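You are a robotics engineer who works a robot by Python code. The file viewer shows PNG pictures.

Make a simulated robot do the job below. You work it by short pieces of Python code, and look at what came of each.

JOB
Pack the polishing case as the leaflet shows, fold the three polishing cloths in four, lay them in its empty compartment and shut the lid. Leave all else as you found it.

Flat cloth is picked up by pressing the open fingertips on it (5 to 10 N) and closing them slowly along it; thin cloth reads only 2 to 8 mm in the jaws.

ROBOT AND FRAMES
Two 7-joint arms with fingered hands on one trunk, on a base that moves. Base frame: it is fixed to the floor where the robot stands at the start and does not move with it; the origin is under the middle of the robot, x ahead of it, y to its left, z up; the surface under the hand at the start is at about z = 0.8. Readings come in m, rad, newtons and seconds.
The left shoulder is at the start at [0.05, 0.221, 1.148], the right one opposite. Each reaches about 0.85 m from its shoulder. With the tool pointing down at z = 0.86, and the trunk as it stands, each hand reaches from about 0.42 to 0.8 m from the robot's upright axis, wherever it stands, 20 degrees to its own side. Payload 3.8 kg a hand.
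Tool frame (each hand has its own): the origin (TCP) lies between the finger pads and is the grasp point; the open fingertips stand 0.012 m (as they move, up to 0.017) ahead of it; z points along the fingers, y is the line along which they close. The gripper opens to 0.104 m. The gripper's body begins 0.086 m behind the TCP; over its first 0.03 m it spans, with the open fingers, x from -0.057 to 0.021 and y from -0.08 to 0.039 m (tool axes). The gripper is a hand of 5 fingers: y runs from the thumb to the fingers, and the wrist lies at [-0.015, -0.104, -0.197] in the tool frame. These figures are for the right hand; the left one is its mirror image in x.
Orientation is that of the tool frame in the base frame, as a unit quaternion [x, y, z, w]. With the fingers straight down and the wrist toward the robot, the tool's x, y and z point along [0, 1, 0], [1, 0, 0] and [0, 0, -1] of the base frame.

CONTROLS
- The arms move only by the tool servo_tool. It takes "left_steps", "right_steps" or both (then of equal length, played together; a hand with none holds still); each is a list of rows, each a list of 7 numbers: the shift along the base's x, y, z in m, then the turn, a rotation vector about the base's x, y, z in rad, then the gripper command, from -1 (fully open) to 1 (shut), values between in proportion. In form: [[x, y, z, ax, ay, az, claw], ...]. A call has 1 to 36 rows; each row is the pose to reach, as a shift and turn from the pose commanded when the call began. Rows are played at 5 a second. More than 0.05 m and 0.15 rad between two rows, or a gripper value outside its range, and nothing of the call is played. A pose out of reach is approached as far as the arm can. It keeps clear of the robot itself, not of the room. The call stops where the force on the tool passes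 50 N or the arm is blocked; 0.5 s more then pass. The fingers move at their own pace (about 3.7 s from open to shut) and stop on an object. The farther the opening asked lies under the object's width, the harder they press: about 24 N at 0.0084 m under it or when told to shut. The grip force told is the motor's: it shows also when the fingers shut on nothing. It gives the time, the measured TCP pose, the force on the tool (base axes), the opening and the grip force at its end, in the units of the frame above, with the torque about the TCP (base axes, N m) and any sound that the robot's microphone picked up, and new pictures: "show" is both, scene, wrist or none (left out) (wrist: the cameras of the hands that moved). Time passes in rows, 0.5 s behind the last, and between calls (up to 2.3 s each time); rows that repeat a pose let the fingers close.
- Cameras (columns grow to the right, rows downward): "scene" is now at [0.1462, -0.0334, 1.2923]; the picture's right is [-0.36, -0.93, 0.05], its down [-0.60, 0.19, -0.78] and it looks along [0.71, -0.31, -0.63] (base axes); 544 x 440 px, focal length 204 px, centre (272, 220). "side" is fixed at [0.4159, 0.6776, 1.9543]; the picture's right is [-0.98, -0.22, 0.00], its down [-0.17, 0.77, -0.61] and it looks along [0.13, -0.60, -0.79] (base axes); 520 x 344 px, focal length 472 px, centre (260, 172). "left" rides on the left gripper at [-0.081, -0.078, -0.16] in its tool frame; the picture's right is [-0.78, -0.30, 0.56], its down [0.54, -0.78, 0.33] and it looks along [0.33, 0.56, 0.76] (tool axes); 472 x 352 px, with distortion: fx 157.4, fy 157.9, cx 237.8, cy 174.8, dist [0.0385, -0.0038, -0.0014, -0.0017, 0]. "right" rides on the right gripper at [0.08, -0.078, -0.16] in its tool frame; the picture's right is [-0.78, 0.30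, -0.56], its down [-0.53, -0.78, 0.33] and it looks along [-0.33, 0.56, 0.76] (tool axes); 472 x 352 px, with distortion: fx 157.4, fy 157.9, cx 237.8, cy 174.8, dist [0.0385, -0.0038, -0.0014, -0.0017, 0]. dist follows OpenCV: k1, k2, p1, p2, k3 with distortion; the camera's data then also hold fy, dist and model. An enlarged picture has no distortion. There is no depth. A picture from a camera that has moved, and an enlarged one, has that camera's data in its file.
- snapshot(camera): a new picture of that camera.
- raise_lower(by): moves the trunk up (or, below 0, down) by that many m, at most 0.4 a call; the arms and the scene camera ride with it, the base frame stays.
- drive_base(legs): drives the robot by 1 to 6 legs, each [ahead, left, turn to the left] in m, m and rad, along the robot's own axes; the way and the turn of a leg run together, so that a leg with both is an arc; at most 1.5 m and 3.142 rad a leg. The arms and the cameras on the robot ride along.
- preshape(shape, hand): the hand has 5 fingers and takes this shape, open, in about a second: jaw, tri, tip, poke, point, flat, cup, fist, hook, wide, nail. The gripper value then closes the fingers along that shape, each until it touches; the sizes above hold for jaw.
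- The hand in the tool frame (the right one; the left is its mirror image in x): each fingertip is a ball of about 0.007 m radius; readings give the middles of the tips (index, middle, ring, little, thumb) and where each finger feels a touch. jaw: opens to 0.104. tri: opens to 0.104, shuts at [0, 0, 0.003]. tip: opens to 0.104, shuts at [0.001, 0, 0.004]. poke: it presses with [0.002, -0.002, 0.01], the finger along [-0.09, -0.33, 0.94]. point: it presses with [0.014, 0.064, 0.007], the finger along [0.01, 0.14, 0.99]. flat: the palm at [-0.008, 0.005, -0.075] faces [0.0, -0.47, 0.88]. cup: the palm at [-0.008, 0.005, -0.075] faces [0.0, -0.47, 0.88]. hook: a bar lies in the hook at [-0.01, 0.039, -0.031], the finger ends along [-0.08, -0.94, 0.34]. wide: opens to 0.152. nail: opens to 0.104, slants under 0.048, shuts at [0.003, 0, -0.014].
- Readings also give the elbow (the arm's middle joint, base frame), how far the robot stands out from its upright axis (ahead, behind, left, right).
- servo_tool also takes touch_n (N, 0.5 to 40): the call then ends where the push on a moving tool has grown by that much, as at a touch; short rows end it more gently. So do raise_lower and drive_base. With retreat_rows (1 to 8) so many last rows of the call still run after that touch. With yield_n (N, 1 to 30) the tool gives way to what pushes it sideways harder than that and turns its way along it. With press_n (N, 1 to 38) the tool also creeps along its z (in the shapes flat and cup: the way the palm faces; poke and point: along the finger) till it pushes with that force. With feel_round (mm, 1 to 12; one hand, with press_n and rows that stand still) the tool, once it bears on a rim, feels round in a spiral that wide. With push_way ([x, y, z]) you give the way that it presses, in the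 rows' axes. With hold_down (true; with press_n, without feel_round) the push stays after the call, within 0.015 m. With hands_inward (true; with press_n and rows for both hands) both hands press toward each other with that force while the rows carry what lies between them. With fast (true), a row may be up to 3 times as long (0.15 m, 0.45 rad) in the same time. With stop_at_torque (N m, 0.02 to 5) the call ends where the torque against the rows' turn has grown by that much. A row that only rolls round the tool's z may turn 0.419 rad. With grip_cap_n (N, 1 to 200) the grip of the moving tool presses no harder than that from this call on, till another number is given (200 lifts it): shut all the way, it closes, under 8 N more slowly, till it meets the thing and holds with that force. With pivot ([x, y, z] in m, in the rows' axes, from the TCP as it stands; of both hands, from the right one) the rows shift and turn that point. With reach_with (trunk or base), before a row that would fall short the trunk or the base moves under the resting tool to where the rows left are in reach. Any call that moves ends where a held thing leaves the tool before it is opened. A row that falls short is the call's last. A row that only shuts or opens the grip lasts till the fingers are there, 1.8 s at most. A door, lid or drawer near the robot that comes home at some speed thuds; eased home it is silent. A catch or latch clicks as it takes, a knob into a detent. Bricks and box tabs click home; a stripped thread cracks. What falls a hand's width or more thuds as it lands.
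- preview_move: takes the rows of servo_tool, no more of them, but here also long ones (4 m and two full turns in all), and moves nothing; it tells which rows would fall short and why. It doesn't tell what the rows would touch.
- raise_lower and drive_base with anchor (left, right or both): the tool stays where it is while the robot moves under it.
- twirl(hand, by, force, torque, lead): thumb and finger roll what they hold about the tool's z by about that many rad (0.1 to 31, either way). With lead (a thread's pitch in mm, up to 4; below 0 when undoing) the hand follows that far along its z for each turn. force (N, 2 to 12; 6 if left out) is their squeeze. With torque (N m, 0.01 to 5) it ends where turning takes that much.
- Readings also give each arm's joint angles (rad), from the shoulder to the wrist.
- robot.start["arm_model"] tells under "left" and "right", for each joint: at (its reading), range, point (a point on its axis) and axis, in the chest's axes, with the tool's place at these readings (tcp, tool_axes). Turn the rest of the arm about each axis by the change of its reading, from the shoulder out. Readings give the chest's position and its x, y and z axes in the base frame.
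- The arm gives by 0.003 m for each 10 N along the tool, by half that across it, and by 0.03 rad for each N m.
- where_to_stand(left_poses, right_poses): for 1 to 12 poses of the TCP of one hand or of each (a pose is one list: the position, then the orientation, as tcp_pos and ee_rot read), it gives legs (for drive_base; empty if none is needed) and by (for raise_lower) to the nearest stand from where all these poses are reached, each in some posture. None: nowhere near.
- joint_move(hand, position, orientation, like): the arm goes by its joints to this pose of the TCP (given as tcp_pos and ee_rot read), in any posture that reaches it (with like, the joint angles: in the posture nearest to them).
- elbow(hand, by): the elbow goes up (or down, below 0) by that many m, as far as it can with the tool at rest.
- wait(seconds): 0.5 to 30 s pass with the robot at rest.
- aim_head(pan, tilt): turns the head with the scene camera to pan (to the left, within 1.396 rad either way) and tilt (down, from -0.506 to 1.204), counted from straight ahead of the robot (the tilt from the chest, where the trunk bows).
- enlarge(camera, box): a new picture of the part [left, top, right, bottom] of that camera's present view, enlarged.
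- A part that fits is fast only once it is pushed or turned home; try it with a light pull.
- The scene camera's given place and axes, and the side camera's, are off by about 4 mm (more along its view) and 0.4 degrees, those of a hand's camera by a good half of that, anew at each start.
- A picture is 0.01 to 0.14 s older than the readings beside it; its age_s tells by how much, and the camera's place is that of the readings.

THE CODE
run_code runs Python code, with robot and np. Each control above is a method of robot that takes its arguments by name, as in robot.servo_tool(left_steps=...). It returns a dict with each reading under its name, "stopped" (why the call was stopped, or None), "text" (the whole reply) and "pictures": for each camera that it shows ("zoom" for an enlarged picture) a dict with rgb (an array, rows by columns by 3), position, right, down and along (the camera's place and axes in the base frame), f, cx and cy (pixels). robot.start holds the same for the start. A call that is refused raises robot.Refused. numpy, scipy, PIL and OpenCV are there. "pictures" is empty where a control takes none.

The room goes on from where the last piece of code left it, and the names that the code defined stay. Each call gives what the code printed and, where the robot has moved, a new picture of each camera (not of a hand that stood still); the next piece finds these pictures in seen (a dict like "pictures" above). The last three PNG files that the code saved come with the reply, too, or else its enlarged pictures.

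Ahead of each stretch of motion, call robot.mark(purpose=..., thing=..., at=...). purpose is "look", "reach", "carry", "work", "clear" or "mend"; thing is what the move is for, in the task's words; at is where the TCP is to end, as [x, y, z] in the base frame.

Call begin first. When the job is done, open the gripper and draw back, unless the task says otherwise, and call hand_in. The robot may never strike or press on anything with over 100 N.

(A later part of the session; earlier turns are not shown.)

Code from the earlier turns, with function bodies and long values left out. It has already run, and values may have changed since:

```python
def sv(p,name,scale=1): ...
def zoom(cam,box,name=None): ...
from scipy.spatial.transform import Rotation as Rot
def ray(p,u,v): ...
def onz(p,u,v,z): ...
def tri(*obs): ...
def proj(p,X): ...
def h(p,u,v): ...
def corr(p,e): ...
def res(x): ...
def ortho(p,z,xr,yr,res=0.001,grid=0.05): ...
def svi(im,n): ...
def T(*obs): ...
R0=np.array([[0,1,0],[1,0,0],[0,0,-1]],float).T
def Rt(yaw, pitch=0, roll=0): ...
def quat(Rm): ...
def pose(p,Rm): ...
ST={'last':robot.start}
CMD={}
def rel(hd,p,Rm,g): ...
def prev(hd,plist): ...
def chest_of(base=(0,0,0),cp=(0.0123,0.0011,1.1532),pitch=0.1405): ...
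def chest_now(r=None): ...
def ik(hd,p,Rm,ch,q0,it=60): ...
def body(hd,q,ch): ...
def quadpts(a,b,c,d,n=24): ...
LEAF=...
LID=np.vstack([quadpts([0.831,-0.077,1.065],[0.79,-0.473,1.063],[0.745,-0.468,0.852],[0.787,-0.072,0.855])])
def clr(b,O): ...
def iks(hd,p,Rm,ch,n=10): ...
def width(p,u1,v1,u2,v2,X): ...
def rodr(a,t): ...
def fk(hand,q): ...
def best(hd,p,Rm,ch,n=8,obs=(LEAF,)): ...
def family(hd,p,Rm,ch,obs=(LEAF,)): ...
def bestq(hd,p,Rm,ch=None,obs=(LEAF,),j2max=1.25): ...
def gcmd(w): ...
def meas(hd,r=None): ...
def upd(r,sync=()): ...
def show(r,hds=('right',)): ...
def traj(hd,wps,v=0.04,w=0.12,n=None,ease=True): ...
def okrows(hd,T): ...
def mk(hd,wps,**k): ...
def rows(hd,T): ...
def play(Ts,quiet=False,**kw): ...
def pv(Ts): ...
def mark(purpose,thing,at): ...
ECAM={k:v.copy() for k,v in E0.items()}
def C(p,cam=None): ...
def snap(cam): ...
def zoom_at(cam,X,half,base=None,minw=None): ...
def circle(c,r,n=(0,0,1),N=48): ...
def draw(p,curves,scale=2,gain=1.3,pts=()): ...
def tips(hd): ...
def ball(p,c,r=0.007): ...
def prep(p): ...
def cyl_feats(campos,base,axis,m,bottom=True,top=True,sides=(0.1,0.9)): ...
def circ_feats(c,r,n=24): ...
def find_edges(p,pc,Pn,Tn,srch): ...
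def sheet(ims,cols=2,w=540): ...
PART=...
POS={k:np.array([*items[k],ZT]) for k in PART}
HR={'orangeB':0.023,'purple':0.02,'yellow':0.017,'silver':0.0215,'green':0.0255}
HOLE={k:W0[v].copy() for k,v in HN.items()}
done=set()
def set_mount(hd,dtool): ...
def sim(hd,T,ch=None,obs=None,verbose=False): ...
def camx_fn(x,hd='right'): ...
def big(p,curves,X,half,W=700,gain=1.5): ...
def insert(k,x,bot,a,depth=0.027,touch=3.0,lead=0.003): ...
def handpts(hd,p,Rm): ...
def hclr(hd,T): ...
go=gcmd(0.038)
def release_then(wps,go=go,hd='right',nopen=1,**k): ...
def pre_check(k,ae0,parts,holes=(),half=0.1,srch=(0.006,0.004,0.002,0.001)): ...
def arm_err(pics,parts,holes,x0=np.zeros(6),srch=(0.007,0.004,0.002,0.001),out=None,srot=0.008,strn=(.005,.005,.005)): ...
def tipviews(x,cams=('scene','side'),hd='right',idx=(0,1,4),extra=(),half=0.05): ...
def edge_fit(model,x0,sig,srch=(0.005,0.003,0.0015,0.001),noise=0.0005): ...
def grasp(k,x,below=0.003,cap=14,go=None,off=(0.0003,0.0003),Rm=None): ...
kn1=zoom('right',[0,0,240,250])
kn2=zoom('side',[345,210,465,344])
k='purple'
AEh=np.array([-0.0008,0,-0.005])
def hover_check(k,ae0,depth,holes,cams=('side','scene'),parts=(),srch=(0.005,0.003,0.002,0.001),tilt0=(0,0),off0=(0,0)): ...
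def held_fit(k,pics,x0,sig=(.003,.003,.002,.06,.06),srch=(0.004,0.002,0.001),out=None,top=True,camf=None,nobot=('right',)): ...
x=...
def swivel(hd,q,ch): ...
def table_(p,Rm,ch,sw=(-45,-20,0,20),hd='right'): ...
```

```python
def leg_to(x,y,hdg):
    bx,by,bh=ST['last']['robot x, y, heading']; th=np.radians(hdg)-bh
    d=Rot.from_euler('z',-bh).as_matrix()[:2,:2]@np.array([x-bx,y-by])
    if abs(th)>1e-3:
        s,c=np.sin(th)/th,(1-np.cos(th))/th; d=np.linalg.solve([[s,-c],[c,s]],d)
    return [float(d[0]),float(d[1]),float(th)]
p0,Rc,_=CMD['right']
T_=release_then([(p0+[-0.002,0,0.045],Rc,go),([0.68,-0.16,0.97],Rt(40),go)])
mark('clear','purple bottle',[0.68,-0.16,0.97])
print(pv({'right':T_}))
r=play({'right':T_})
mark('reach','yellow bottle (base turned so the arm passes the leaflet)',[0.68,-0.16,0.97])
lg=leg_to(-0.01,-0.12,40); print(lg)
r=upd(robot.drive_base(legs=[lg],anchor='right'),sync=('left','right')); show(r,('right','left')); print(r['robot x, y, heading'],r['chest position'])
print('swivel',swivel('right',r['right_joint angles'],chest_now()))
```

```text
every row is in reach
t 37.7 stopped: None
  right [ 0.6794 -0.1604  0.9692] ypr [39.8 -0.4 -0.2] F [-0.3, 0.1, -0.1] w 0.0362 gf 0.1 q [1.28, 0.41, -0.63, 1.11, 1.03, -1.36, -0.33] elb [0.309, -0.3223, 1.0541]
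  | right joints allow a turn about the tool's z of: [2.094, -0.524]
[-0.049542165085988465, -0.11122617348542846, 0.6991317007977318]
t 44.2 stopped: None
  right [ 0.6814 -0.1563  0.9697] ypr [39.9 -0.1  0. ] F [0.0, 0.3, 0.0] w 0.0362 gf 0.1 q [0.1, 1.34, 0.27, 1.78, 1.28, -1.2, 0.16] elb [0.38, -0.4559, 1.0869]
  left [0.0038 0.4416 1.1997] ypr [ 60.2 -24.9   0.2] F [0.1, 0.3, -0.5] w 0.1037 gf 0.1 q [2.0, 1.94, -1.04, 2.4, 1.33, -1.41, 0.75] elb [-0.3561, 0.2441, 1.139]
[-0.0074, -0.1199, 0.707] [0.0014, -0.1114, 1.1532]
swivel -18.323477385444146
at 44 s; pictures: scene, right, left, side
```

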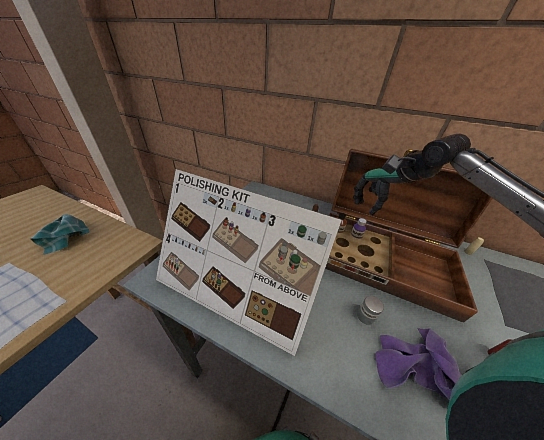

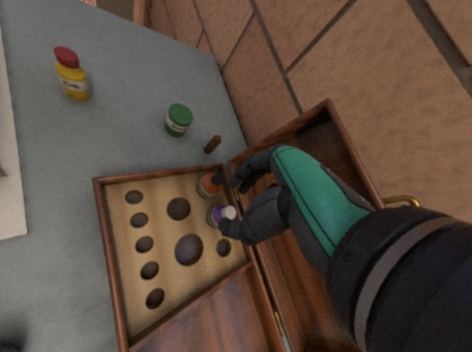

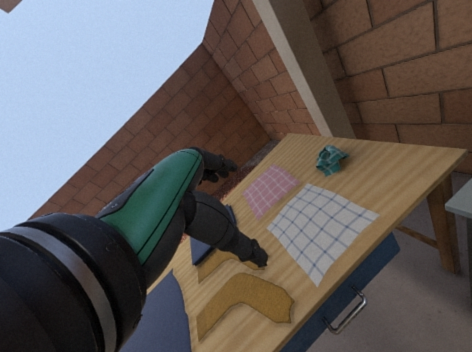

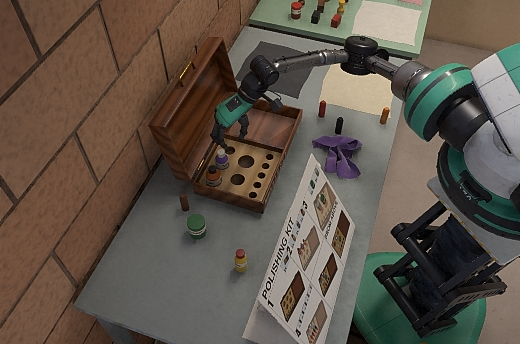

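```python
br=snap('right'); p1=zoom_at('right',[0.655,-0.16,0.825],0.11,br); p2=zoom_at('right',[0.68,0.05,0.83],0.14,br)
x,q,sd=arm_err([p1,p2],['yellow','green','brown'],[k for k in HOLE if k not in done],x0=np.r_[-0.002,0,-0.003,0,0,0],out='a.png'); print(x,q)
def armclr(hd='right'):
    ch=chest_now(); q=ST['last'][hd+'_joint angles']; b=body(hd,q,ch); return 'swivel %.0f leaf %.3f lid %.3f'%(swivel(hd,q,ch),clr(b,LEAF),clr(b,LID))
AEn=x[:3].copy(); tgt=POS['yellow']+[0,0,PART['yellow']['h']-0.003]-AEn
T_=mk('right',[([0.665,0.0,0.965],Rt(78),go)])
Tall=mk('right',[([0.665,0.0,0.965],Rt(78),go),(tgt+[0.01,-0.01,0.06],Rt(108),go),(tgt+[0,0,0.035],Rt(110),go)])
print(hclr('right',Tall),pv({'right':Tall}))
mark('reach','yellow bottle',tgt)
r=play({'right':T_}); print(armclr())
```

```text
[-0.0005  0.0023 -0.0012  0.0006  0.0003 -0.0036] [(162, 168), (115, 182)]
{'leaf': 0.049, 'lid': 0.08} every row is in reach
t 46.2 stopped: None
  right [0.6646 0.0001 0.9652] ypr [78.2  0.1 -0. ] F [-0.2, 0.0, 0.1] w 0.0365 gf 0.0 q [0.99, 0.91, -0.43, 1.44, 1.34, -1.41, -0.46] elb [0.4409, -0.322, 1.043]
  | right joints allow a turn about the tool's z of: [3.142, -1.222]
swivel -38 leaf 0.106 lid 0.110
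at 46 s; pictures: scene, right, side, a.png
```

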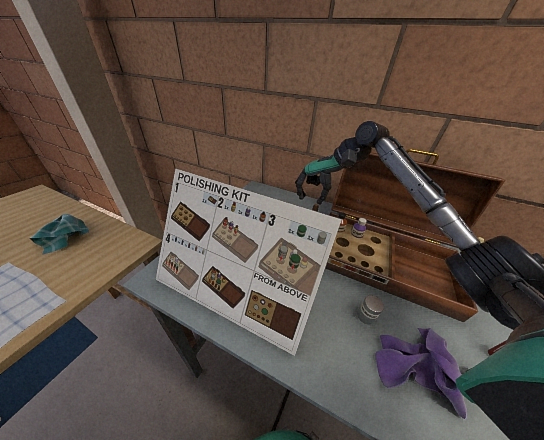

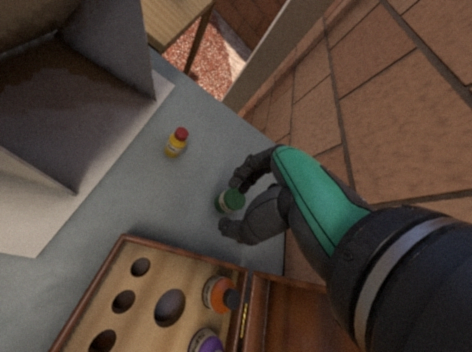

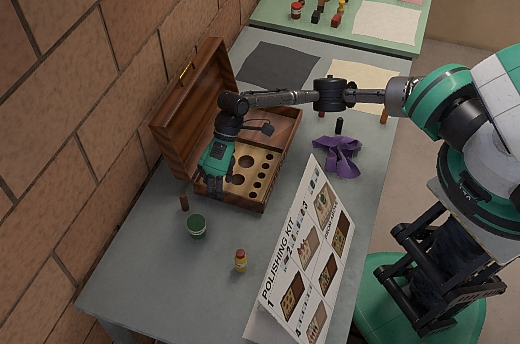

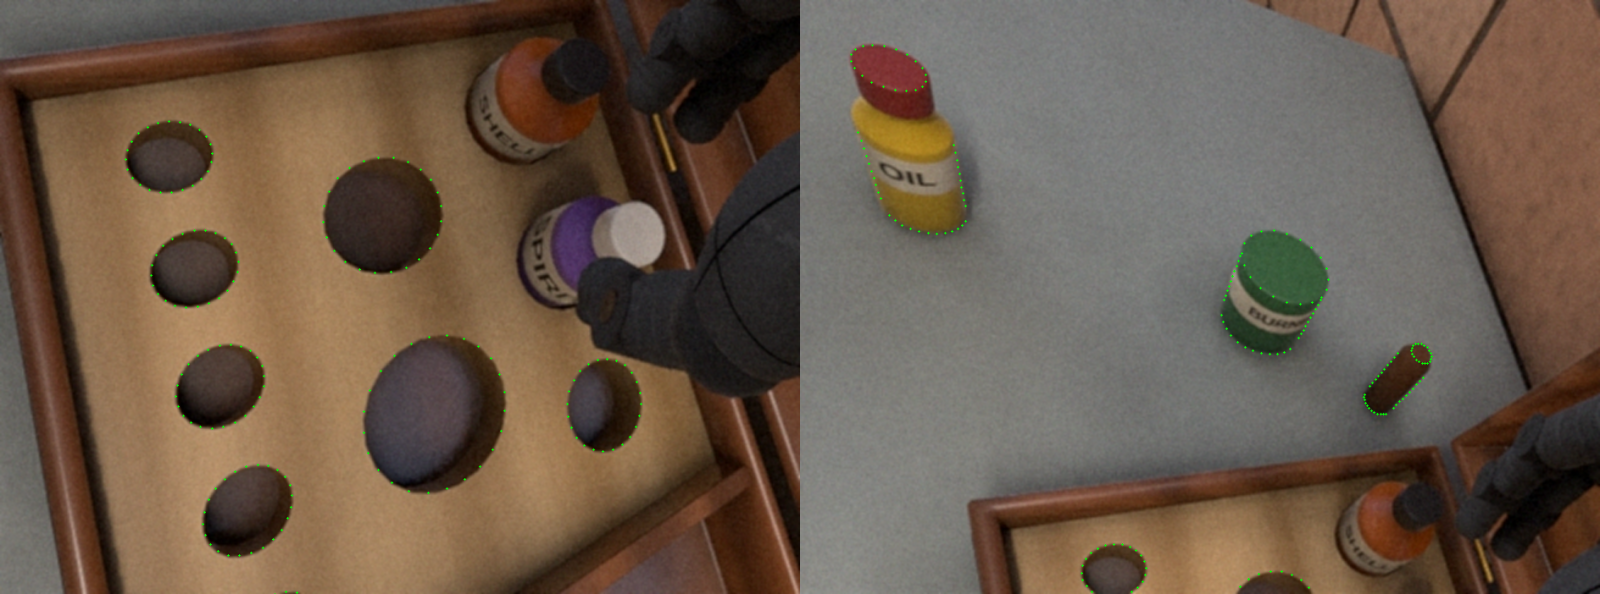

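```python
def q_at(p,Rm,sw,ch=None,hd='right'):
    ch=ch or chest_now()
    for _ in range(4):
        F=[f for f in family(hd,p,Rm,ch) if f[2][1]<1.57]
        if F: break
    s=np.array([swivel(hd,f[2],ch) for f in F]); return F[np.abs(s-sw).argmin()][2]
def jpath(hd,q1,q0=None,n=11):
    ch=chest_now(); q0=np.array(ST['last'][hd+'_joint angles'] if q0 is None else q0)
    for t in np.linspace(0,1,n):
        q=q0+(q1-q0)*t; p,Rm,_,_=fk(hd,q); b=body(hd,q,ch)
        print((ch[0]+ch[1]@p).round(3),Rot.from_matrix(ch[1]@Rm@R0.T).as_euler('ZYX',degrees=True).round(0),'leaf %.3f lid %.3f'%(clr(b,LEAF),clr(b,LID)))
hp=tgt+[0,0,0.035]
q1=q_at(hp,Rt(110),-2); print(q1); jpath('right',q1)
print(table_(tgt,Rt(110),chest_now(),sw=(-70,-55,-45,-30,-15,0)))
```

```text
[ 1.5845  0.7729 -1.4906  1.1872  1.9965 -1.1027 -0.9374]
[ 0.665 -0.     0.966] [78.  0. -0.] leaf 0.106 lid 0.110
[0.652 0.023 0.959] [83. -0.  1.] leaf 0.096 lid 0.125
[0.638 0.044 0.953] [88. -1.  1.] leaf 0.086 lid 0.133
[0.626 0.063 0.946] [92. -1.  1.] leaf 0.077 lid 0.143
[0.614 0.079 0.94 ] [96. -1.  2.] leaf 0.069 lid 0.149
[0.605 0.093 0.934] [99. -1.  2.] leaf 0.062 lid 0.154
[0.596 0.104 0.928] [102.  -1.   2.] leaf 0.056 lid 0.160
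[0.59  0.113 0.922] [105.  -1.   2.] leaf 0.051 lid 0.165
[0.587 0.12  0.916] [107.  -1.   1.] leaf 0.048 lid 0.169
[0.586 0.125 0.911] [109.  -1.   1.] leaf 0.047 lid 0.171
[0.588 0.128 0.906] [110.  -0.  -0.] leaf 0.049 lid 0.172
-70: c-0.010 m0.35 | -55: c0.014 m0.49 | -45: c0.029 m0.59 | -30: c0.041 m0.68 | -15: c0.043 m0.86 | 0: c0.043 m0.82
at 46 s; pictures: none, as the robot has not moved
```

```python
r=upd(robot.joint_move(hand='right',position=hp.tolist(),orientation=quat(Rt(110)),like=q1.tolist()),sync=('right',)); show(r); print(armclr())
def pre_check(k,ae0,others=(),holes=(),cams=('side',),srch=(0.004,0.003,0.002,0.001),hc=(0.655,-0.16,0.825)):
    br=snap('right'); ps=[zoom_at('right',POS[k]+[0,0,0.04]-ae0,0.05,br)]
    if holes: ps.append(zoom_at('right',hc,0.11,br))
    for o in others: ps.append(zoom_at('right',POS[o]+[0,0,0.04]-ae0,0.05,br))
    x,q,sd=arm_err(ps,[k]+list(others),list(holes),x0=np.r_[ae0,0,0,0],out='a.png',srch=srch,srot=0.005,strn=(.003,.003,.002))
    print('arm err',x,q,'sd',sd)
    if cams: svi(tipviews(x,cams=cams,extra=[(circle(POS[k]+[0,0,PART[k]['h']],PART[k]['rt']),(255,0,0))]),'b.png')
    return x
x=pre_check('yellow',AEn)
```

```text
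t 48.2 stopped: None
  right [0.588  0.1283 0.9066] ypr [109.9  -0.1  -0.1] F [-0.2, 0.0, -0.1] w 0.0365 gf 0.0 q [1.53, 0.77, -1.4, 1.19, 1.94, -1.13, -0.92] elb [0.4659, -0.247, 1.1109]
swivel -6 leaf 0.048 lid 0.172
arm err [-0.0015  0.0024 -0.0046  0.0007  0.0026 -0.    ] [(38, 52)] sd [0.0003 0.0005 0.0009 0.0031 0.0027 0.005 ]
at 48 s; pictures: scene, right, side, a.png, b.png
```

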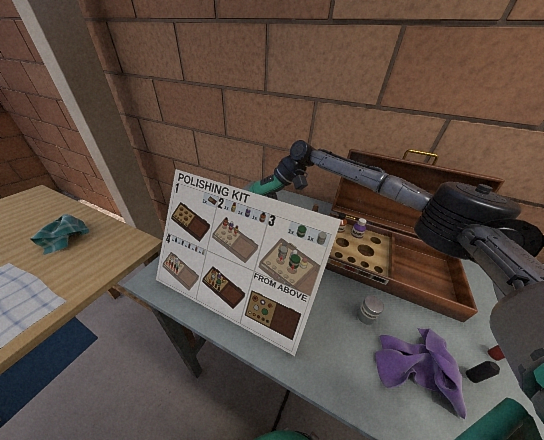

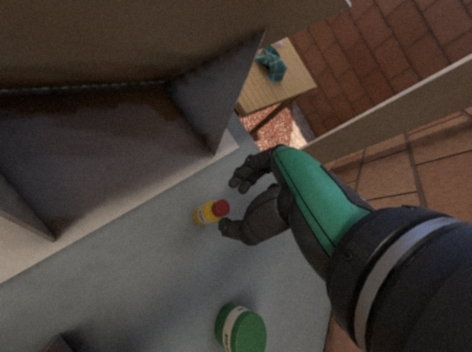

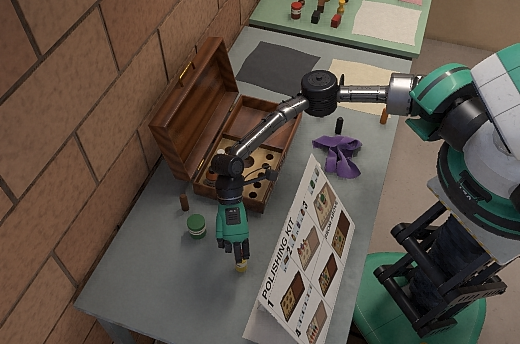

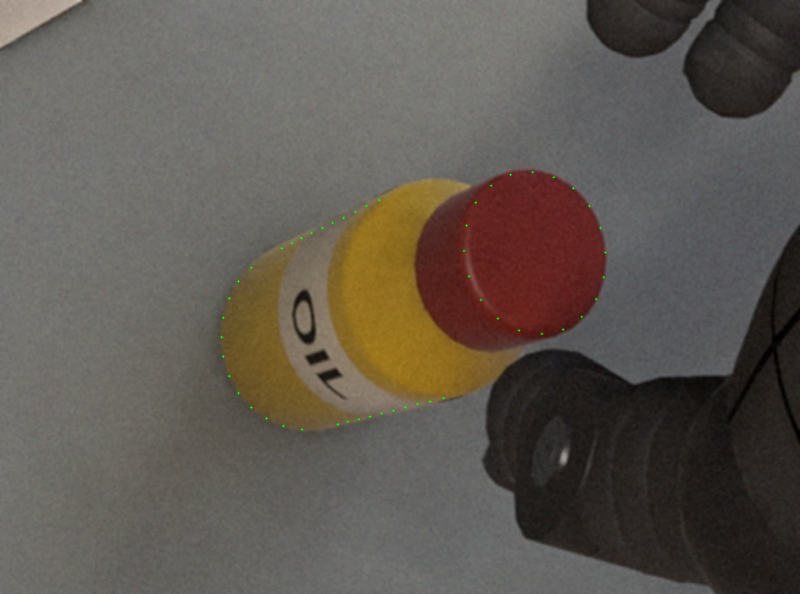

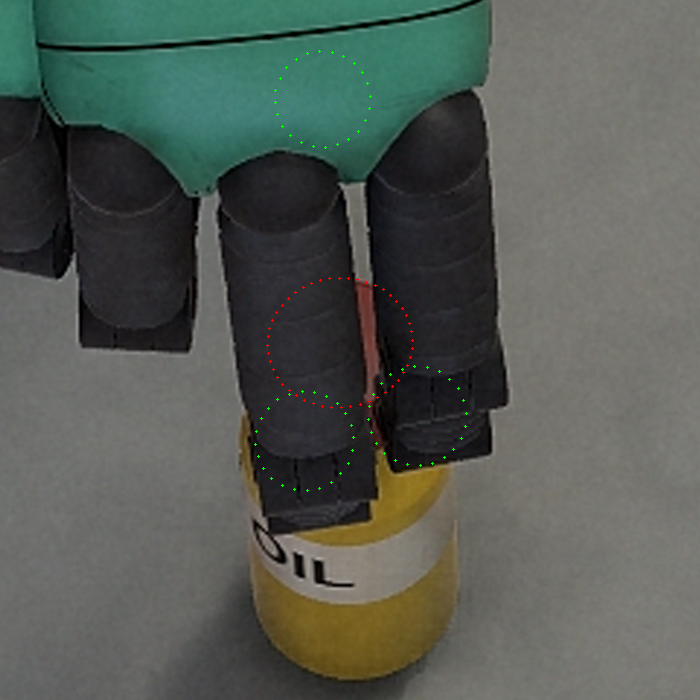

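```python
r=grasp('yellow',x,off=(0,-0.001)); print(armclr())
k='yellow'; AEh=np.array([-0.0005,0.002,-0.003]); hov=HOLE[k]+[0,0,0.011+PART[k]['h']-0.003]-AEh
p0=CMD['right'][0]
T_=mk('right',[(p0+[0.012,-0.004,0.06],Rt(108),1),([0.665,0.0,0.975],Rt(78),1),([0.69,-0.16,0.985],Rt(40),1),(hov+[-0.004,0.004,0.035],Rt(25),1),(hov,Rt(25),1)])
print(len(T_),hclr('right',T_),pv({'right':T_}))
```

```text
t 51.2 stopped: None
  right [0.5879 0.1282 0.8747] ypr [109.9  -0.1  -0.1] F [-0.2, 0.0, 0.0] w 0.0146 gf 10.4 q [1.47, 0.76, -1.4, 1.17, 1.92, -1.09, -0.96] elb [0.464, -0.244, 1.0969]
  | right_touch: [[0.0064, 0.0093, 0.004], [-0.0059, 0.0121, 0.0035], -, -, [-0.0002, -0.0099, 0.0034]]
  | right joints allow a turn about the tool's z of: [3.316, -0.698]
[[0.0082, 0.0144, 0.0036], [-0.0081, 0.0156, 0.004]] [0.0002, -0.0143, 0.0035]
swivel -6 leaf 0.043 lid 0.166
18 {'leaf': 0.049, 'lid': 0.025} every row is in reach
at 51 s; pictures: scene, right, side
```

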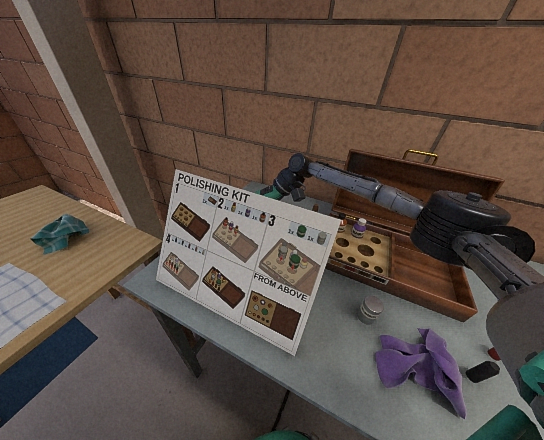

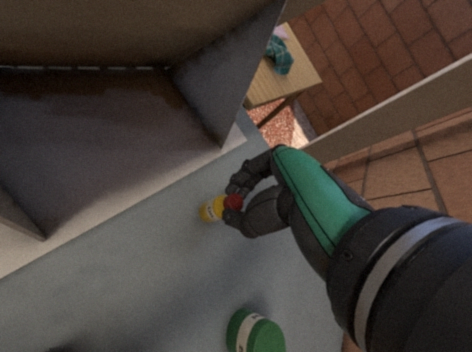

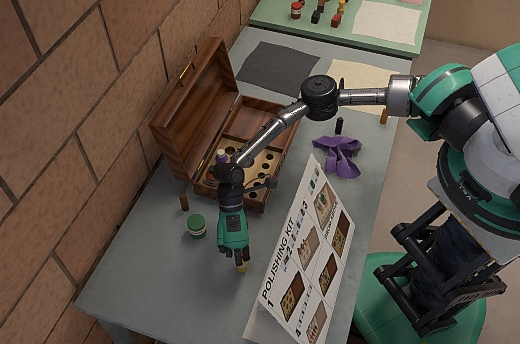

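```python
T_=mk('right',[(p0+[0.012,-0.004,0.06],Rt(108),1),([0.655,0.0,0.97],Rt(78),1),([0.672,-0.18,0.975],Rt(40),1),(hov+[-0.004,-0.002,0.032],Rt(25),1),(hov,Rt(25),1)])
mark('carry','yellow bottle',HOLE[k]+[0,0,0.056])
if pv({'right':T_}).startswith('every'): r=play({'right':T_}); print(armclr())
def recal_scene(holes,parts=(),out=None):
    b=snap('scene'); ps=[zoom_at('scene',[0.65,-0.17,0.825],0.11,b)]+[zoom_at('scene',POS[k]+[0,0,0.03],0.05,b) for k in parts]
    def model(e):
        o=[]
        for p in ps:
            pc=corr(p,e); F=[cyl_feats(pc['position'],POS[k],(0,0,1),PART[k]) for k in parts]+[circ_feats(HOLE[k],HR[k]) for k in holes]
            o.append((p,pc,np.vstack([f[0] for f in F]),np.vstack([f[1] for f in F])))
        return o
    e,q,sd=edge_fit(model,ECAM['scene'],[.002]*3+[.004]*3,srch=(0.005,0.003,0.0015,0.001)); print('scene cam',e-ECAM['scene'],q)
    ECAM['scene']=e
    if out: svi(sheet([draw({**pc,'cam':'none'},[(Pn,(0,255,0))],2) for p,pc,Pn,Tn in model(e)],2,700),out)
recal_scene(['green','silver','orangeS','red','brown','black'],out='c.png')
x,a,bot=hover_check(k,AEh,0.003,['silver','green','cream','orangeS','red','brown','black'],off0=(0,0.001))
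```

```text
t 55.3 stopped: None
  right [ 0.7151 -0.2361  0.9154] ypr [25.1  0.3 -0. ] F [0.1, -0.2, -0.9] w 0.0135 gf 13.9 q [1.56, 1.69, -1.53, 1.69, 1.36, -0.85, 0.36] elb [0.36, -0.4821, 1.1501]
  | right_touch: [[0.0062, 0.0092, 0.0042], [-0.0067, 0.0113, 0.0038], -, -, [-0.0004, -0.0102, 0.0029]]
  | right joints allow a turn about the tool's z of: [2.793, -1.745]
swivel 5 leaf 0.171 lid 0.024
scene cam [-0.0012 -0.0001 -0.0007  0.001  -0.0046  0.0003] [(144, 144)]
arm err [-0.0016  0.0017 -0.0011  0.0047 -0.0111 -0.0018] [(157, 160)]
top in tool [-0.0009  0.0006 -0.0024] tilt deg [ 0.6 -0.1] [(22, 39), (39, 52), (24, 28)] sd [0.0001 0.0001 0.0001 0.0025 0.0026] 
bottom - hole [-0.0014 -0.0016  0.0117]
at 55 s; pictures: scene, right, side, c.png, a.png, b.png
```

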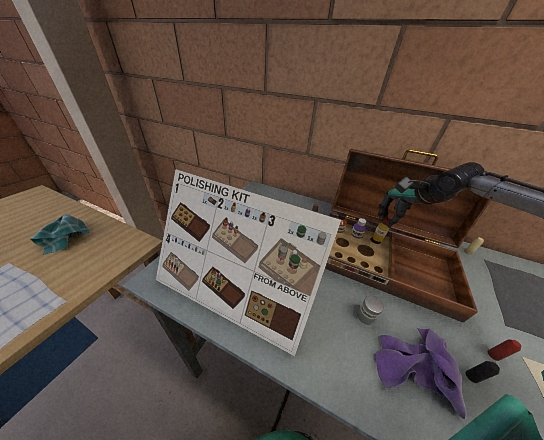

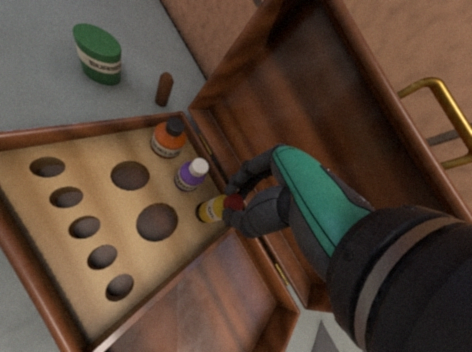

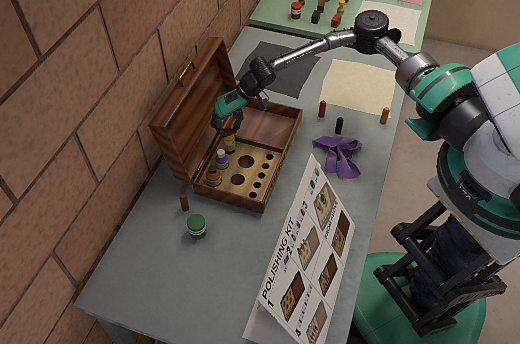

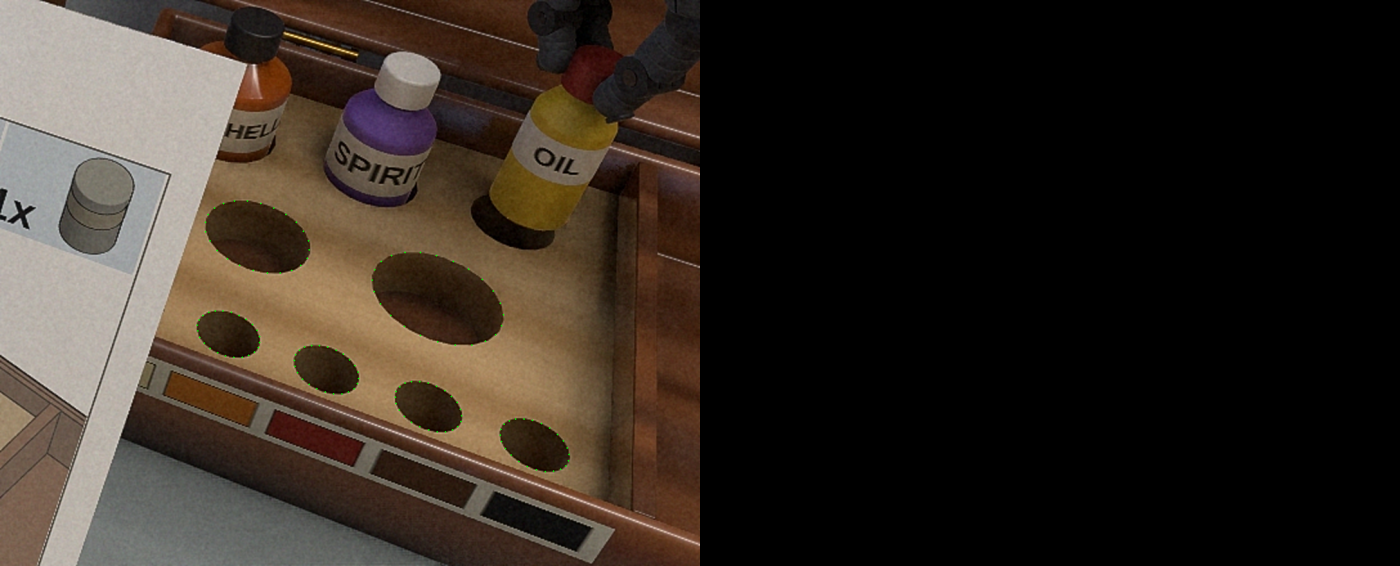

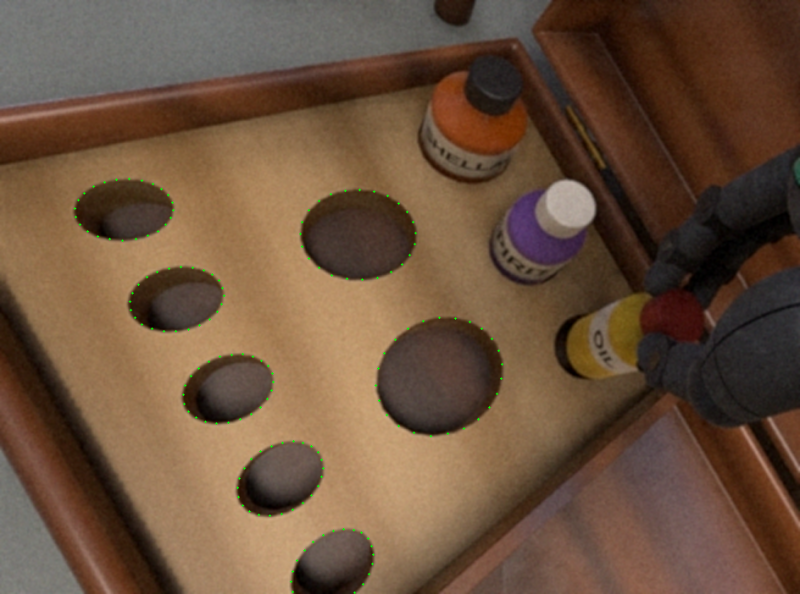

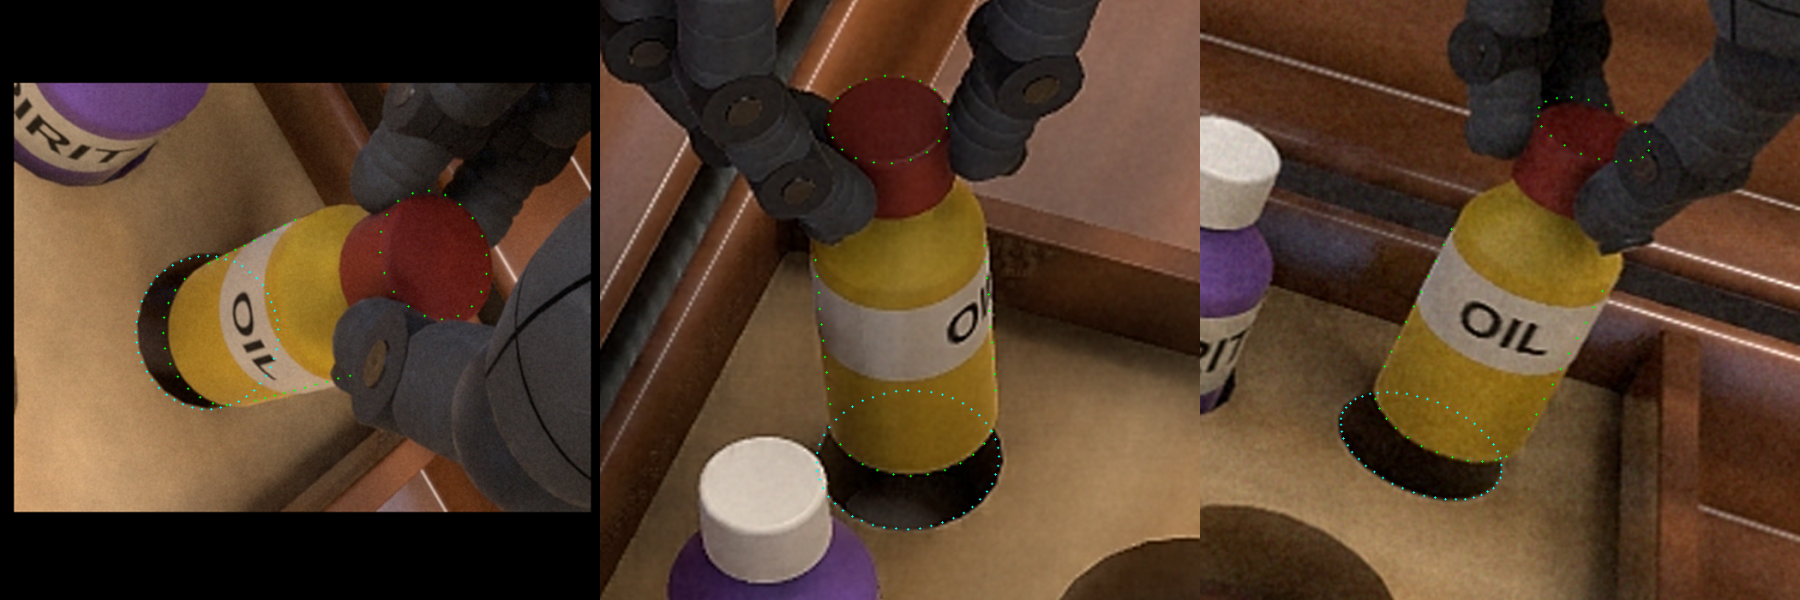

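```python
r,sunk=insert('yellow',x,HOLE['yellow']+[-0.0015,-0.0018,0.0117],[0.005,-0.002,1])
```

```text
t 58.1 stopped: stopped in row 10 (right hand): the force on the tool changed by as much as was asked; the commanded pose now lies on the row's line, as far along as the tool got
  right [ 0.7167 -0.2334  0.8814] ypr [25.2 -0.2 -0.1] F [-0.5, 0.1, 0.2] w 0.0135 gf 14.0 q [1.5, 1.67, -1.57, 1.68, 1.33, -0.74, 0.4] elb [0.3651, -0.4778, 1.1481]
  | right_touch: [[0.0068, 0.0093, 0.0038], [-0.0065, 0.01, 0.0047], -, -, [-0.0004, -0.0099, 0.0034]]
  | right joints allow a turn about the tool's z of: [2.793, -1.745]
  | stopped in row 10 (right hand): the force on the tool changed by as much as was asked; the commanded pose now lies on the row's line, as far along as the tool got
base below the tray top by 0.0223
at 58 s; pictures: scene, right, side
```

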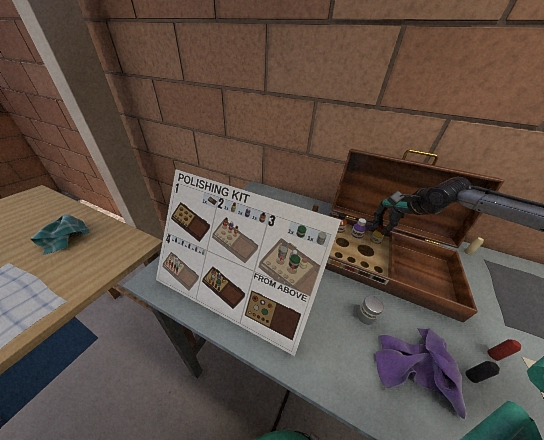

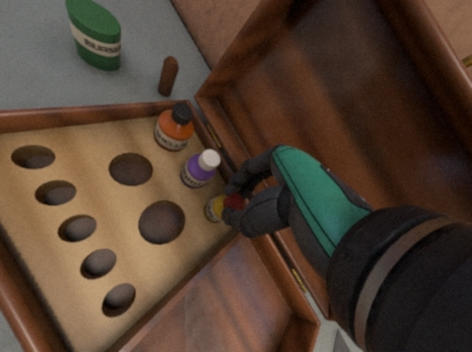

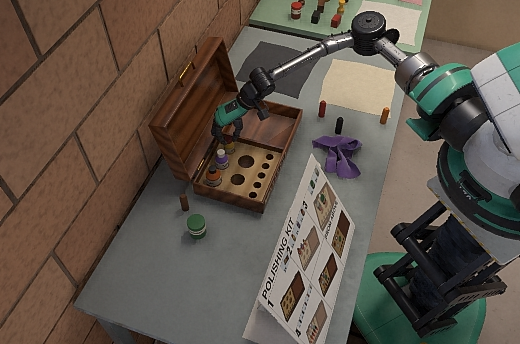

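```python
done.add('yellow'); POS['yellow']=HOLE['yellow']-[0,0,0.0235]
AEn=np.array([-0.001,0.002,-0.003]); k='green'; tgt=POS[k]+[0,0,PART[k]['h']-0.006]-AEn
p0,Rc,_=CMD['right']; gw=gcmd(0.068)
T_=release_then([(p0+[-0.004,0,0.045],Rc,go),([0.685,-0.13,0.945],Rt(45),gcmd(0.05)),([0.715,0.025,0.925],Rt(60),gw),(tgt+[0,0,0.04],Rt(60),gw)])
print(len(T_),hclr('right',T_),pv({'right':T_}))
mark('reach','green jar (after letting go of the yellow bottle)',tgt)
if pv({'right':T_}).startswith('every'):
    r=play({'right':T_}); print(armclr())
    x=pre_check('green',AEn,others=['brown'])
```

```text
13 {'leaf': 0.106, 'lid': 0.017} every row is in reach
t 62.2 stopped: None
  right [0.7332 0.0516 0.8867] ypr [59.7 -0.1  0.3] F [-0.2, 0.1, 0.2] w 0.0691 gf 0.1 q [1.5, 0.88, -1.41, 1.07, 1.59, -0.87, -0.21] elb [0.4641, -0.2811, 1.1101]
  | right joints allow a turn about the tool's z of: [1.92, -0.524]
swivel -4 leaf 0.116 lid 0.071
arm err [-0.0013  0.0012 -0.0041  0.0046  0.0019 -0.0076] [(44, 60), (50, 66)] sd [0.0002 0.0002 0.0003 0.0022 0.0024 0.0015]
at 62 s; pictures: scene, right, side, a.png, b.png
```

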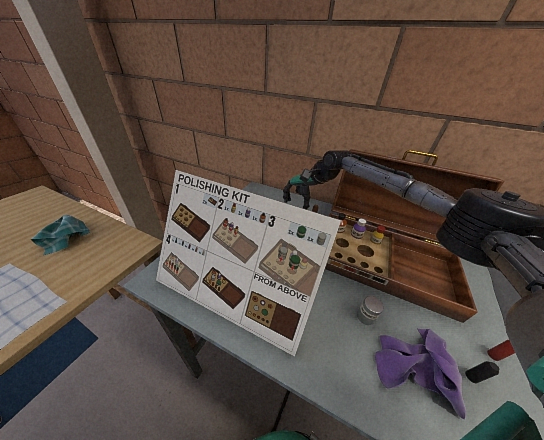

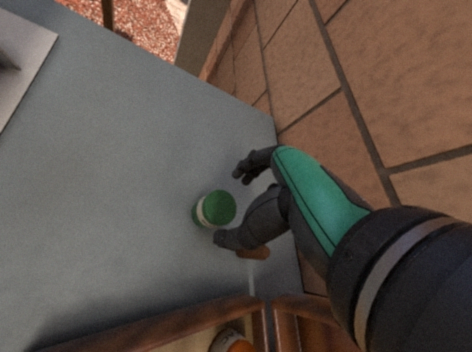

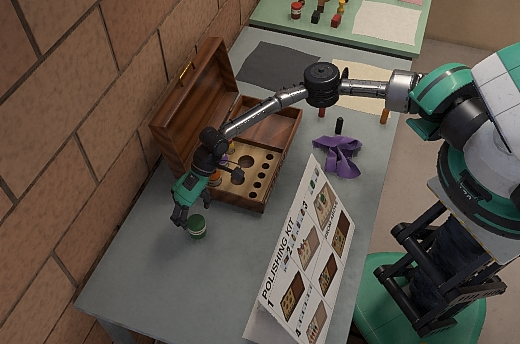

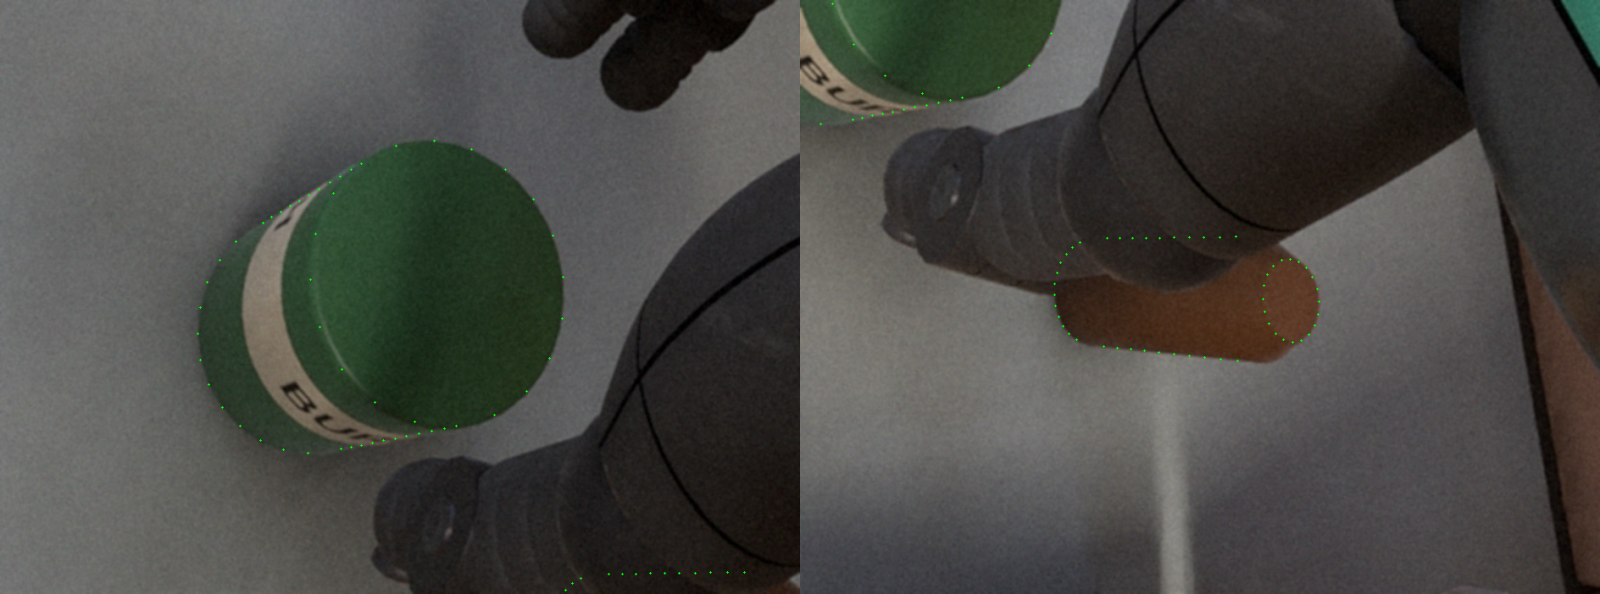

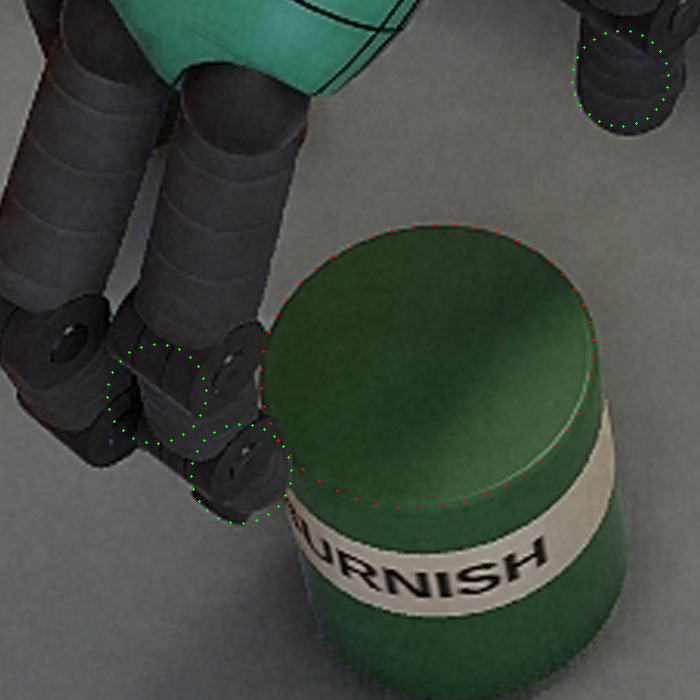

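```python
r=grasp('green',x,below=0.005,off=(0,0),cap=16)
k='green'; AEh=np.array([-0.001,0.0015,-0.002]); hov=HOLE[k]+[0,0,0.011+PART[k]['h']-0.005]-AEh
p0=CMD['right'][0]
T_=mk('right',[(p0+[-0.008,-0.002,0.06],Rt(60),1),([0.675,-0.04,0.94],Rt(62),1),(hov+[0,0.012,0.03],Rt(65),1),(hov,Rt(65),1)])
print(hclr('right',T_),pv({'right':T_}))
if r['right_grip_width']>0.035 and pv({'right':T_}).startswith('every'):
    mark('carry','green jar',HOLE[k]+[0,0,0.03])
    r=play({'right':T_}); print(armclr())
    x,a,bot=hover_check(k,AEh,0.005,['silver','cream','orangeS','red','brown','black'],off0=(0,0))
```

```text
t 65.7 stopped: None
  right [0.7341 0.0522 0.8495] ypr [59.7 -0.1  0.1] F [0.0, -0.3, 0.1] w 0.04 gf 16.1 q [1.46, 0.86, -1.46, 1.03, 1.62, -0.79, -0.24] elb [0.4631, -0.275, 1.0991]
  | right_touch: [[0.0083, 0.0208, 0.0041], [-0.0069, 0.0205, 0.0033], -, -, [0.0001, -0.0272, 0.0042]]
  | right joints allow a turn about the tool's z of: [1.92, -0.524]
[[0.0091, 0.0253, 0.0035], [-0.008, 0.0255, 0.0039]] [0.0005, -0.0322, 0.0027]
{'leaf': 0.093, 'lid': 0.072} every row is in reach
t 68.5 stopped: None
  right [ 0.655  -0.2034  0.8898] ypr [64.9 -0.1  0.1] F [-0.1, -0.1, -1.2] w 0.0397 gf 16.0 q [1.41, 1.71, -1.48, 1.69, 1.96, -0.8, -0.63] elb [0.357, -0.4848, 1.155]
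  | right_touch: [[0.0077, 0.0202, 0.0039], [-0.0076, 0.0214, 0.0037], -, -, [0.0002, -0.027, 0.0043]]
  | right joints allow a turn about the tool's z of: [3.316, -2.443]
swivel 9 leaf 0.159 lid 0.073
arm err [-0.0017  0.0009 -0.0015  0.0056 -0.0085 -0.0032] [(137, 144)]
top in tool [ 0.0003 -0.0022 -0.0039] tilt deg [-0.1  1.2] [(28, 40), (32, 49), (22, 32)] sd [0.0001 0.0001 0.0001 0.0034 0.0035] 
bottom - hole [-0.002  -0.0044  0.0103]
at 69 s; pictures: scene, right, side, a.png, b.png
```

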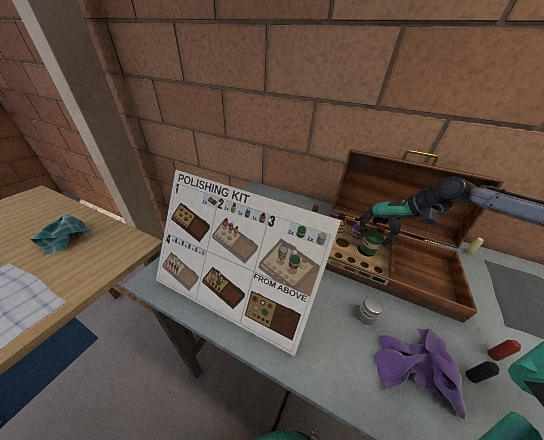

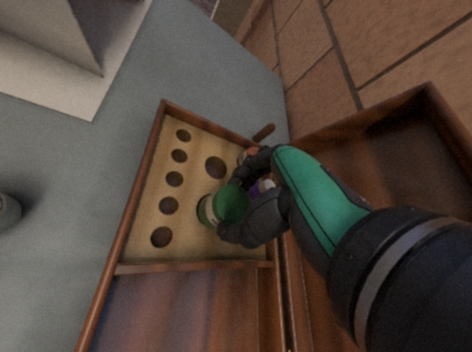

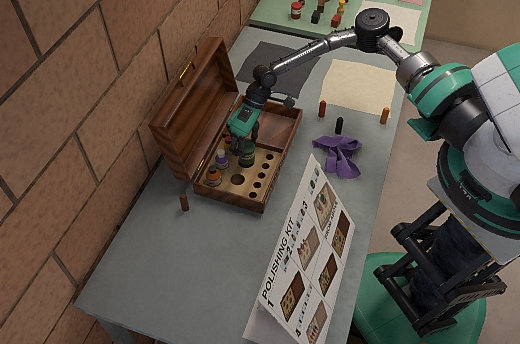

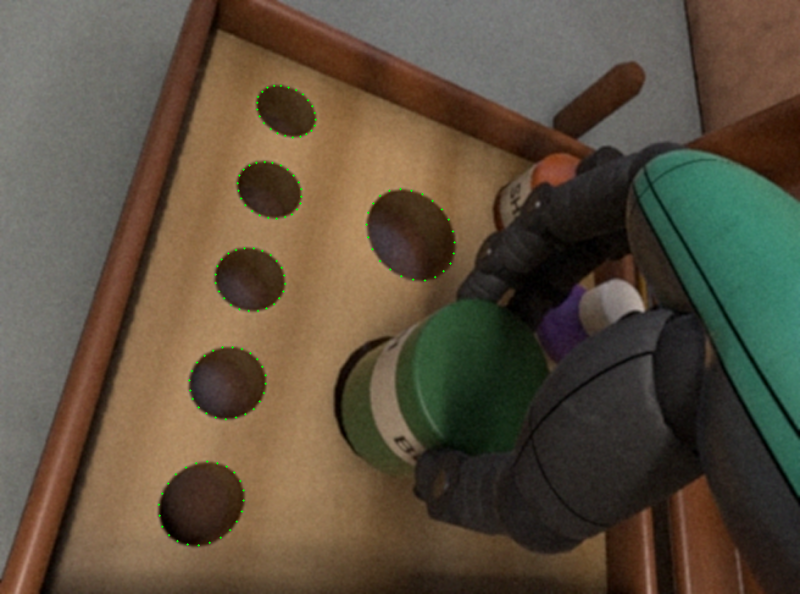

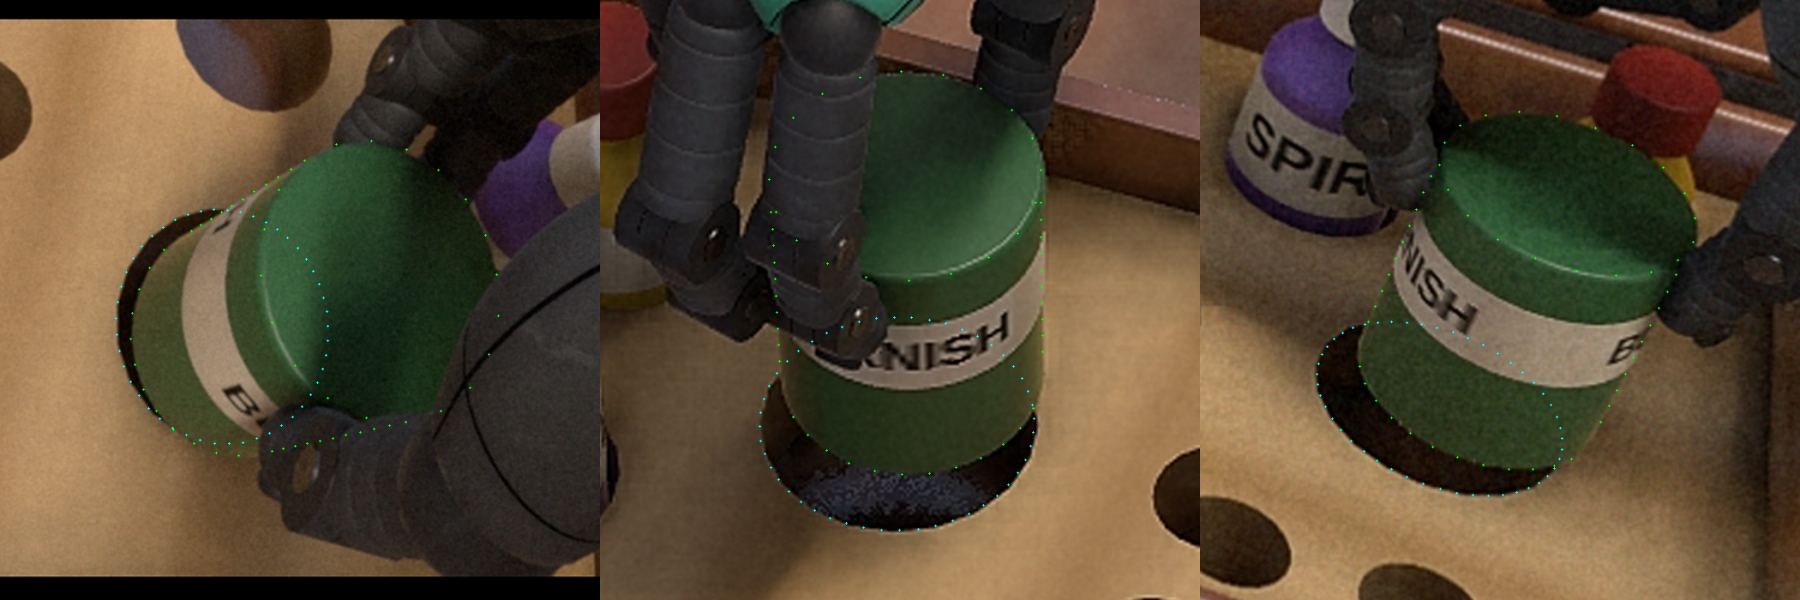

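```python
r,sunk=insert('green',x,HOLE['green']+[-0.0021,-0.0045,0.0103],[-0.002,0.018,1])
AEn=np.array([-0.001,0.0015,-0.003]); k='silver'; tgt=POS[k]+[0,0,PART[k]['h']-0.005]-AEn
for yw in (70,90,105): print(yw,table_(tgt,Rt(yw),chest_now(),sw=(-45,-30,-15,0,15)))
```

```text
t 71.3 stopped: stopped in row 10 (right hand): the force on the tool changed by as much as was asked; the commanded pose now lies on the row's line, as far along as the tool got
  right [ 0.6578 -0.1992  0.857 ] ypr [64.9 -0.5  0.6] F [-0.1, 0.1, -1.0] w 0.0397 gf 15.8 q [1.37, 1.67, -1.52, 1.65, 2.01, -0.72, -0.69] elb [0.3661, -0.477, 1.15]
  | right_touch: [[0.007, 0.0215, 0.0041], [-0.007, 0.0197, 0.0038], -, -, [0.001, -0.0275, 0.0037]]
  | right joints allow a turn about the tool's z of: [3.316, -2.443]
  | stopped in row 10 (right hand): the force on the tool changed by as much as was asked; the commanded pose now lies on the row's line, as far along as the tool got
base below the tray top by 0.0225
70 -45: c0.082 m0.10 | -30: c0.082 m0.10 | -15: c0.082 m0.10 | 0: - | 15: -
90 -45: c0.077 m0.22 | -30: c0.077 m0.22 | -15: c0.077 m0.22 | 0: c0.077 m0.02 | 15: -
105 -45: c0.072 m0.27 | -30: c0.072 m0.31 | -15: c0.072 m0.31 | 0: c0.072 m0.03 | 15: -
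at 71 s; pictures: scene, right, side
```

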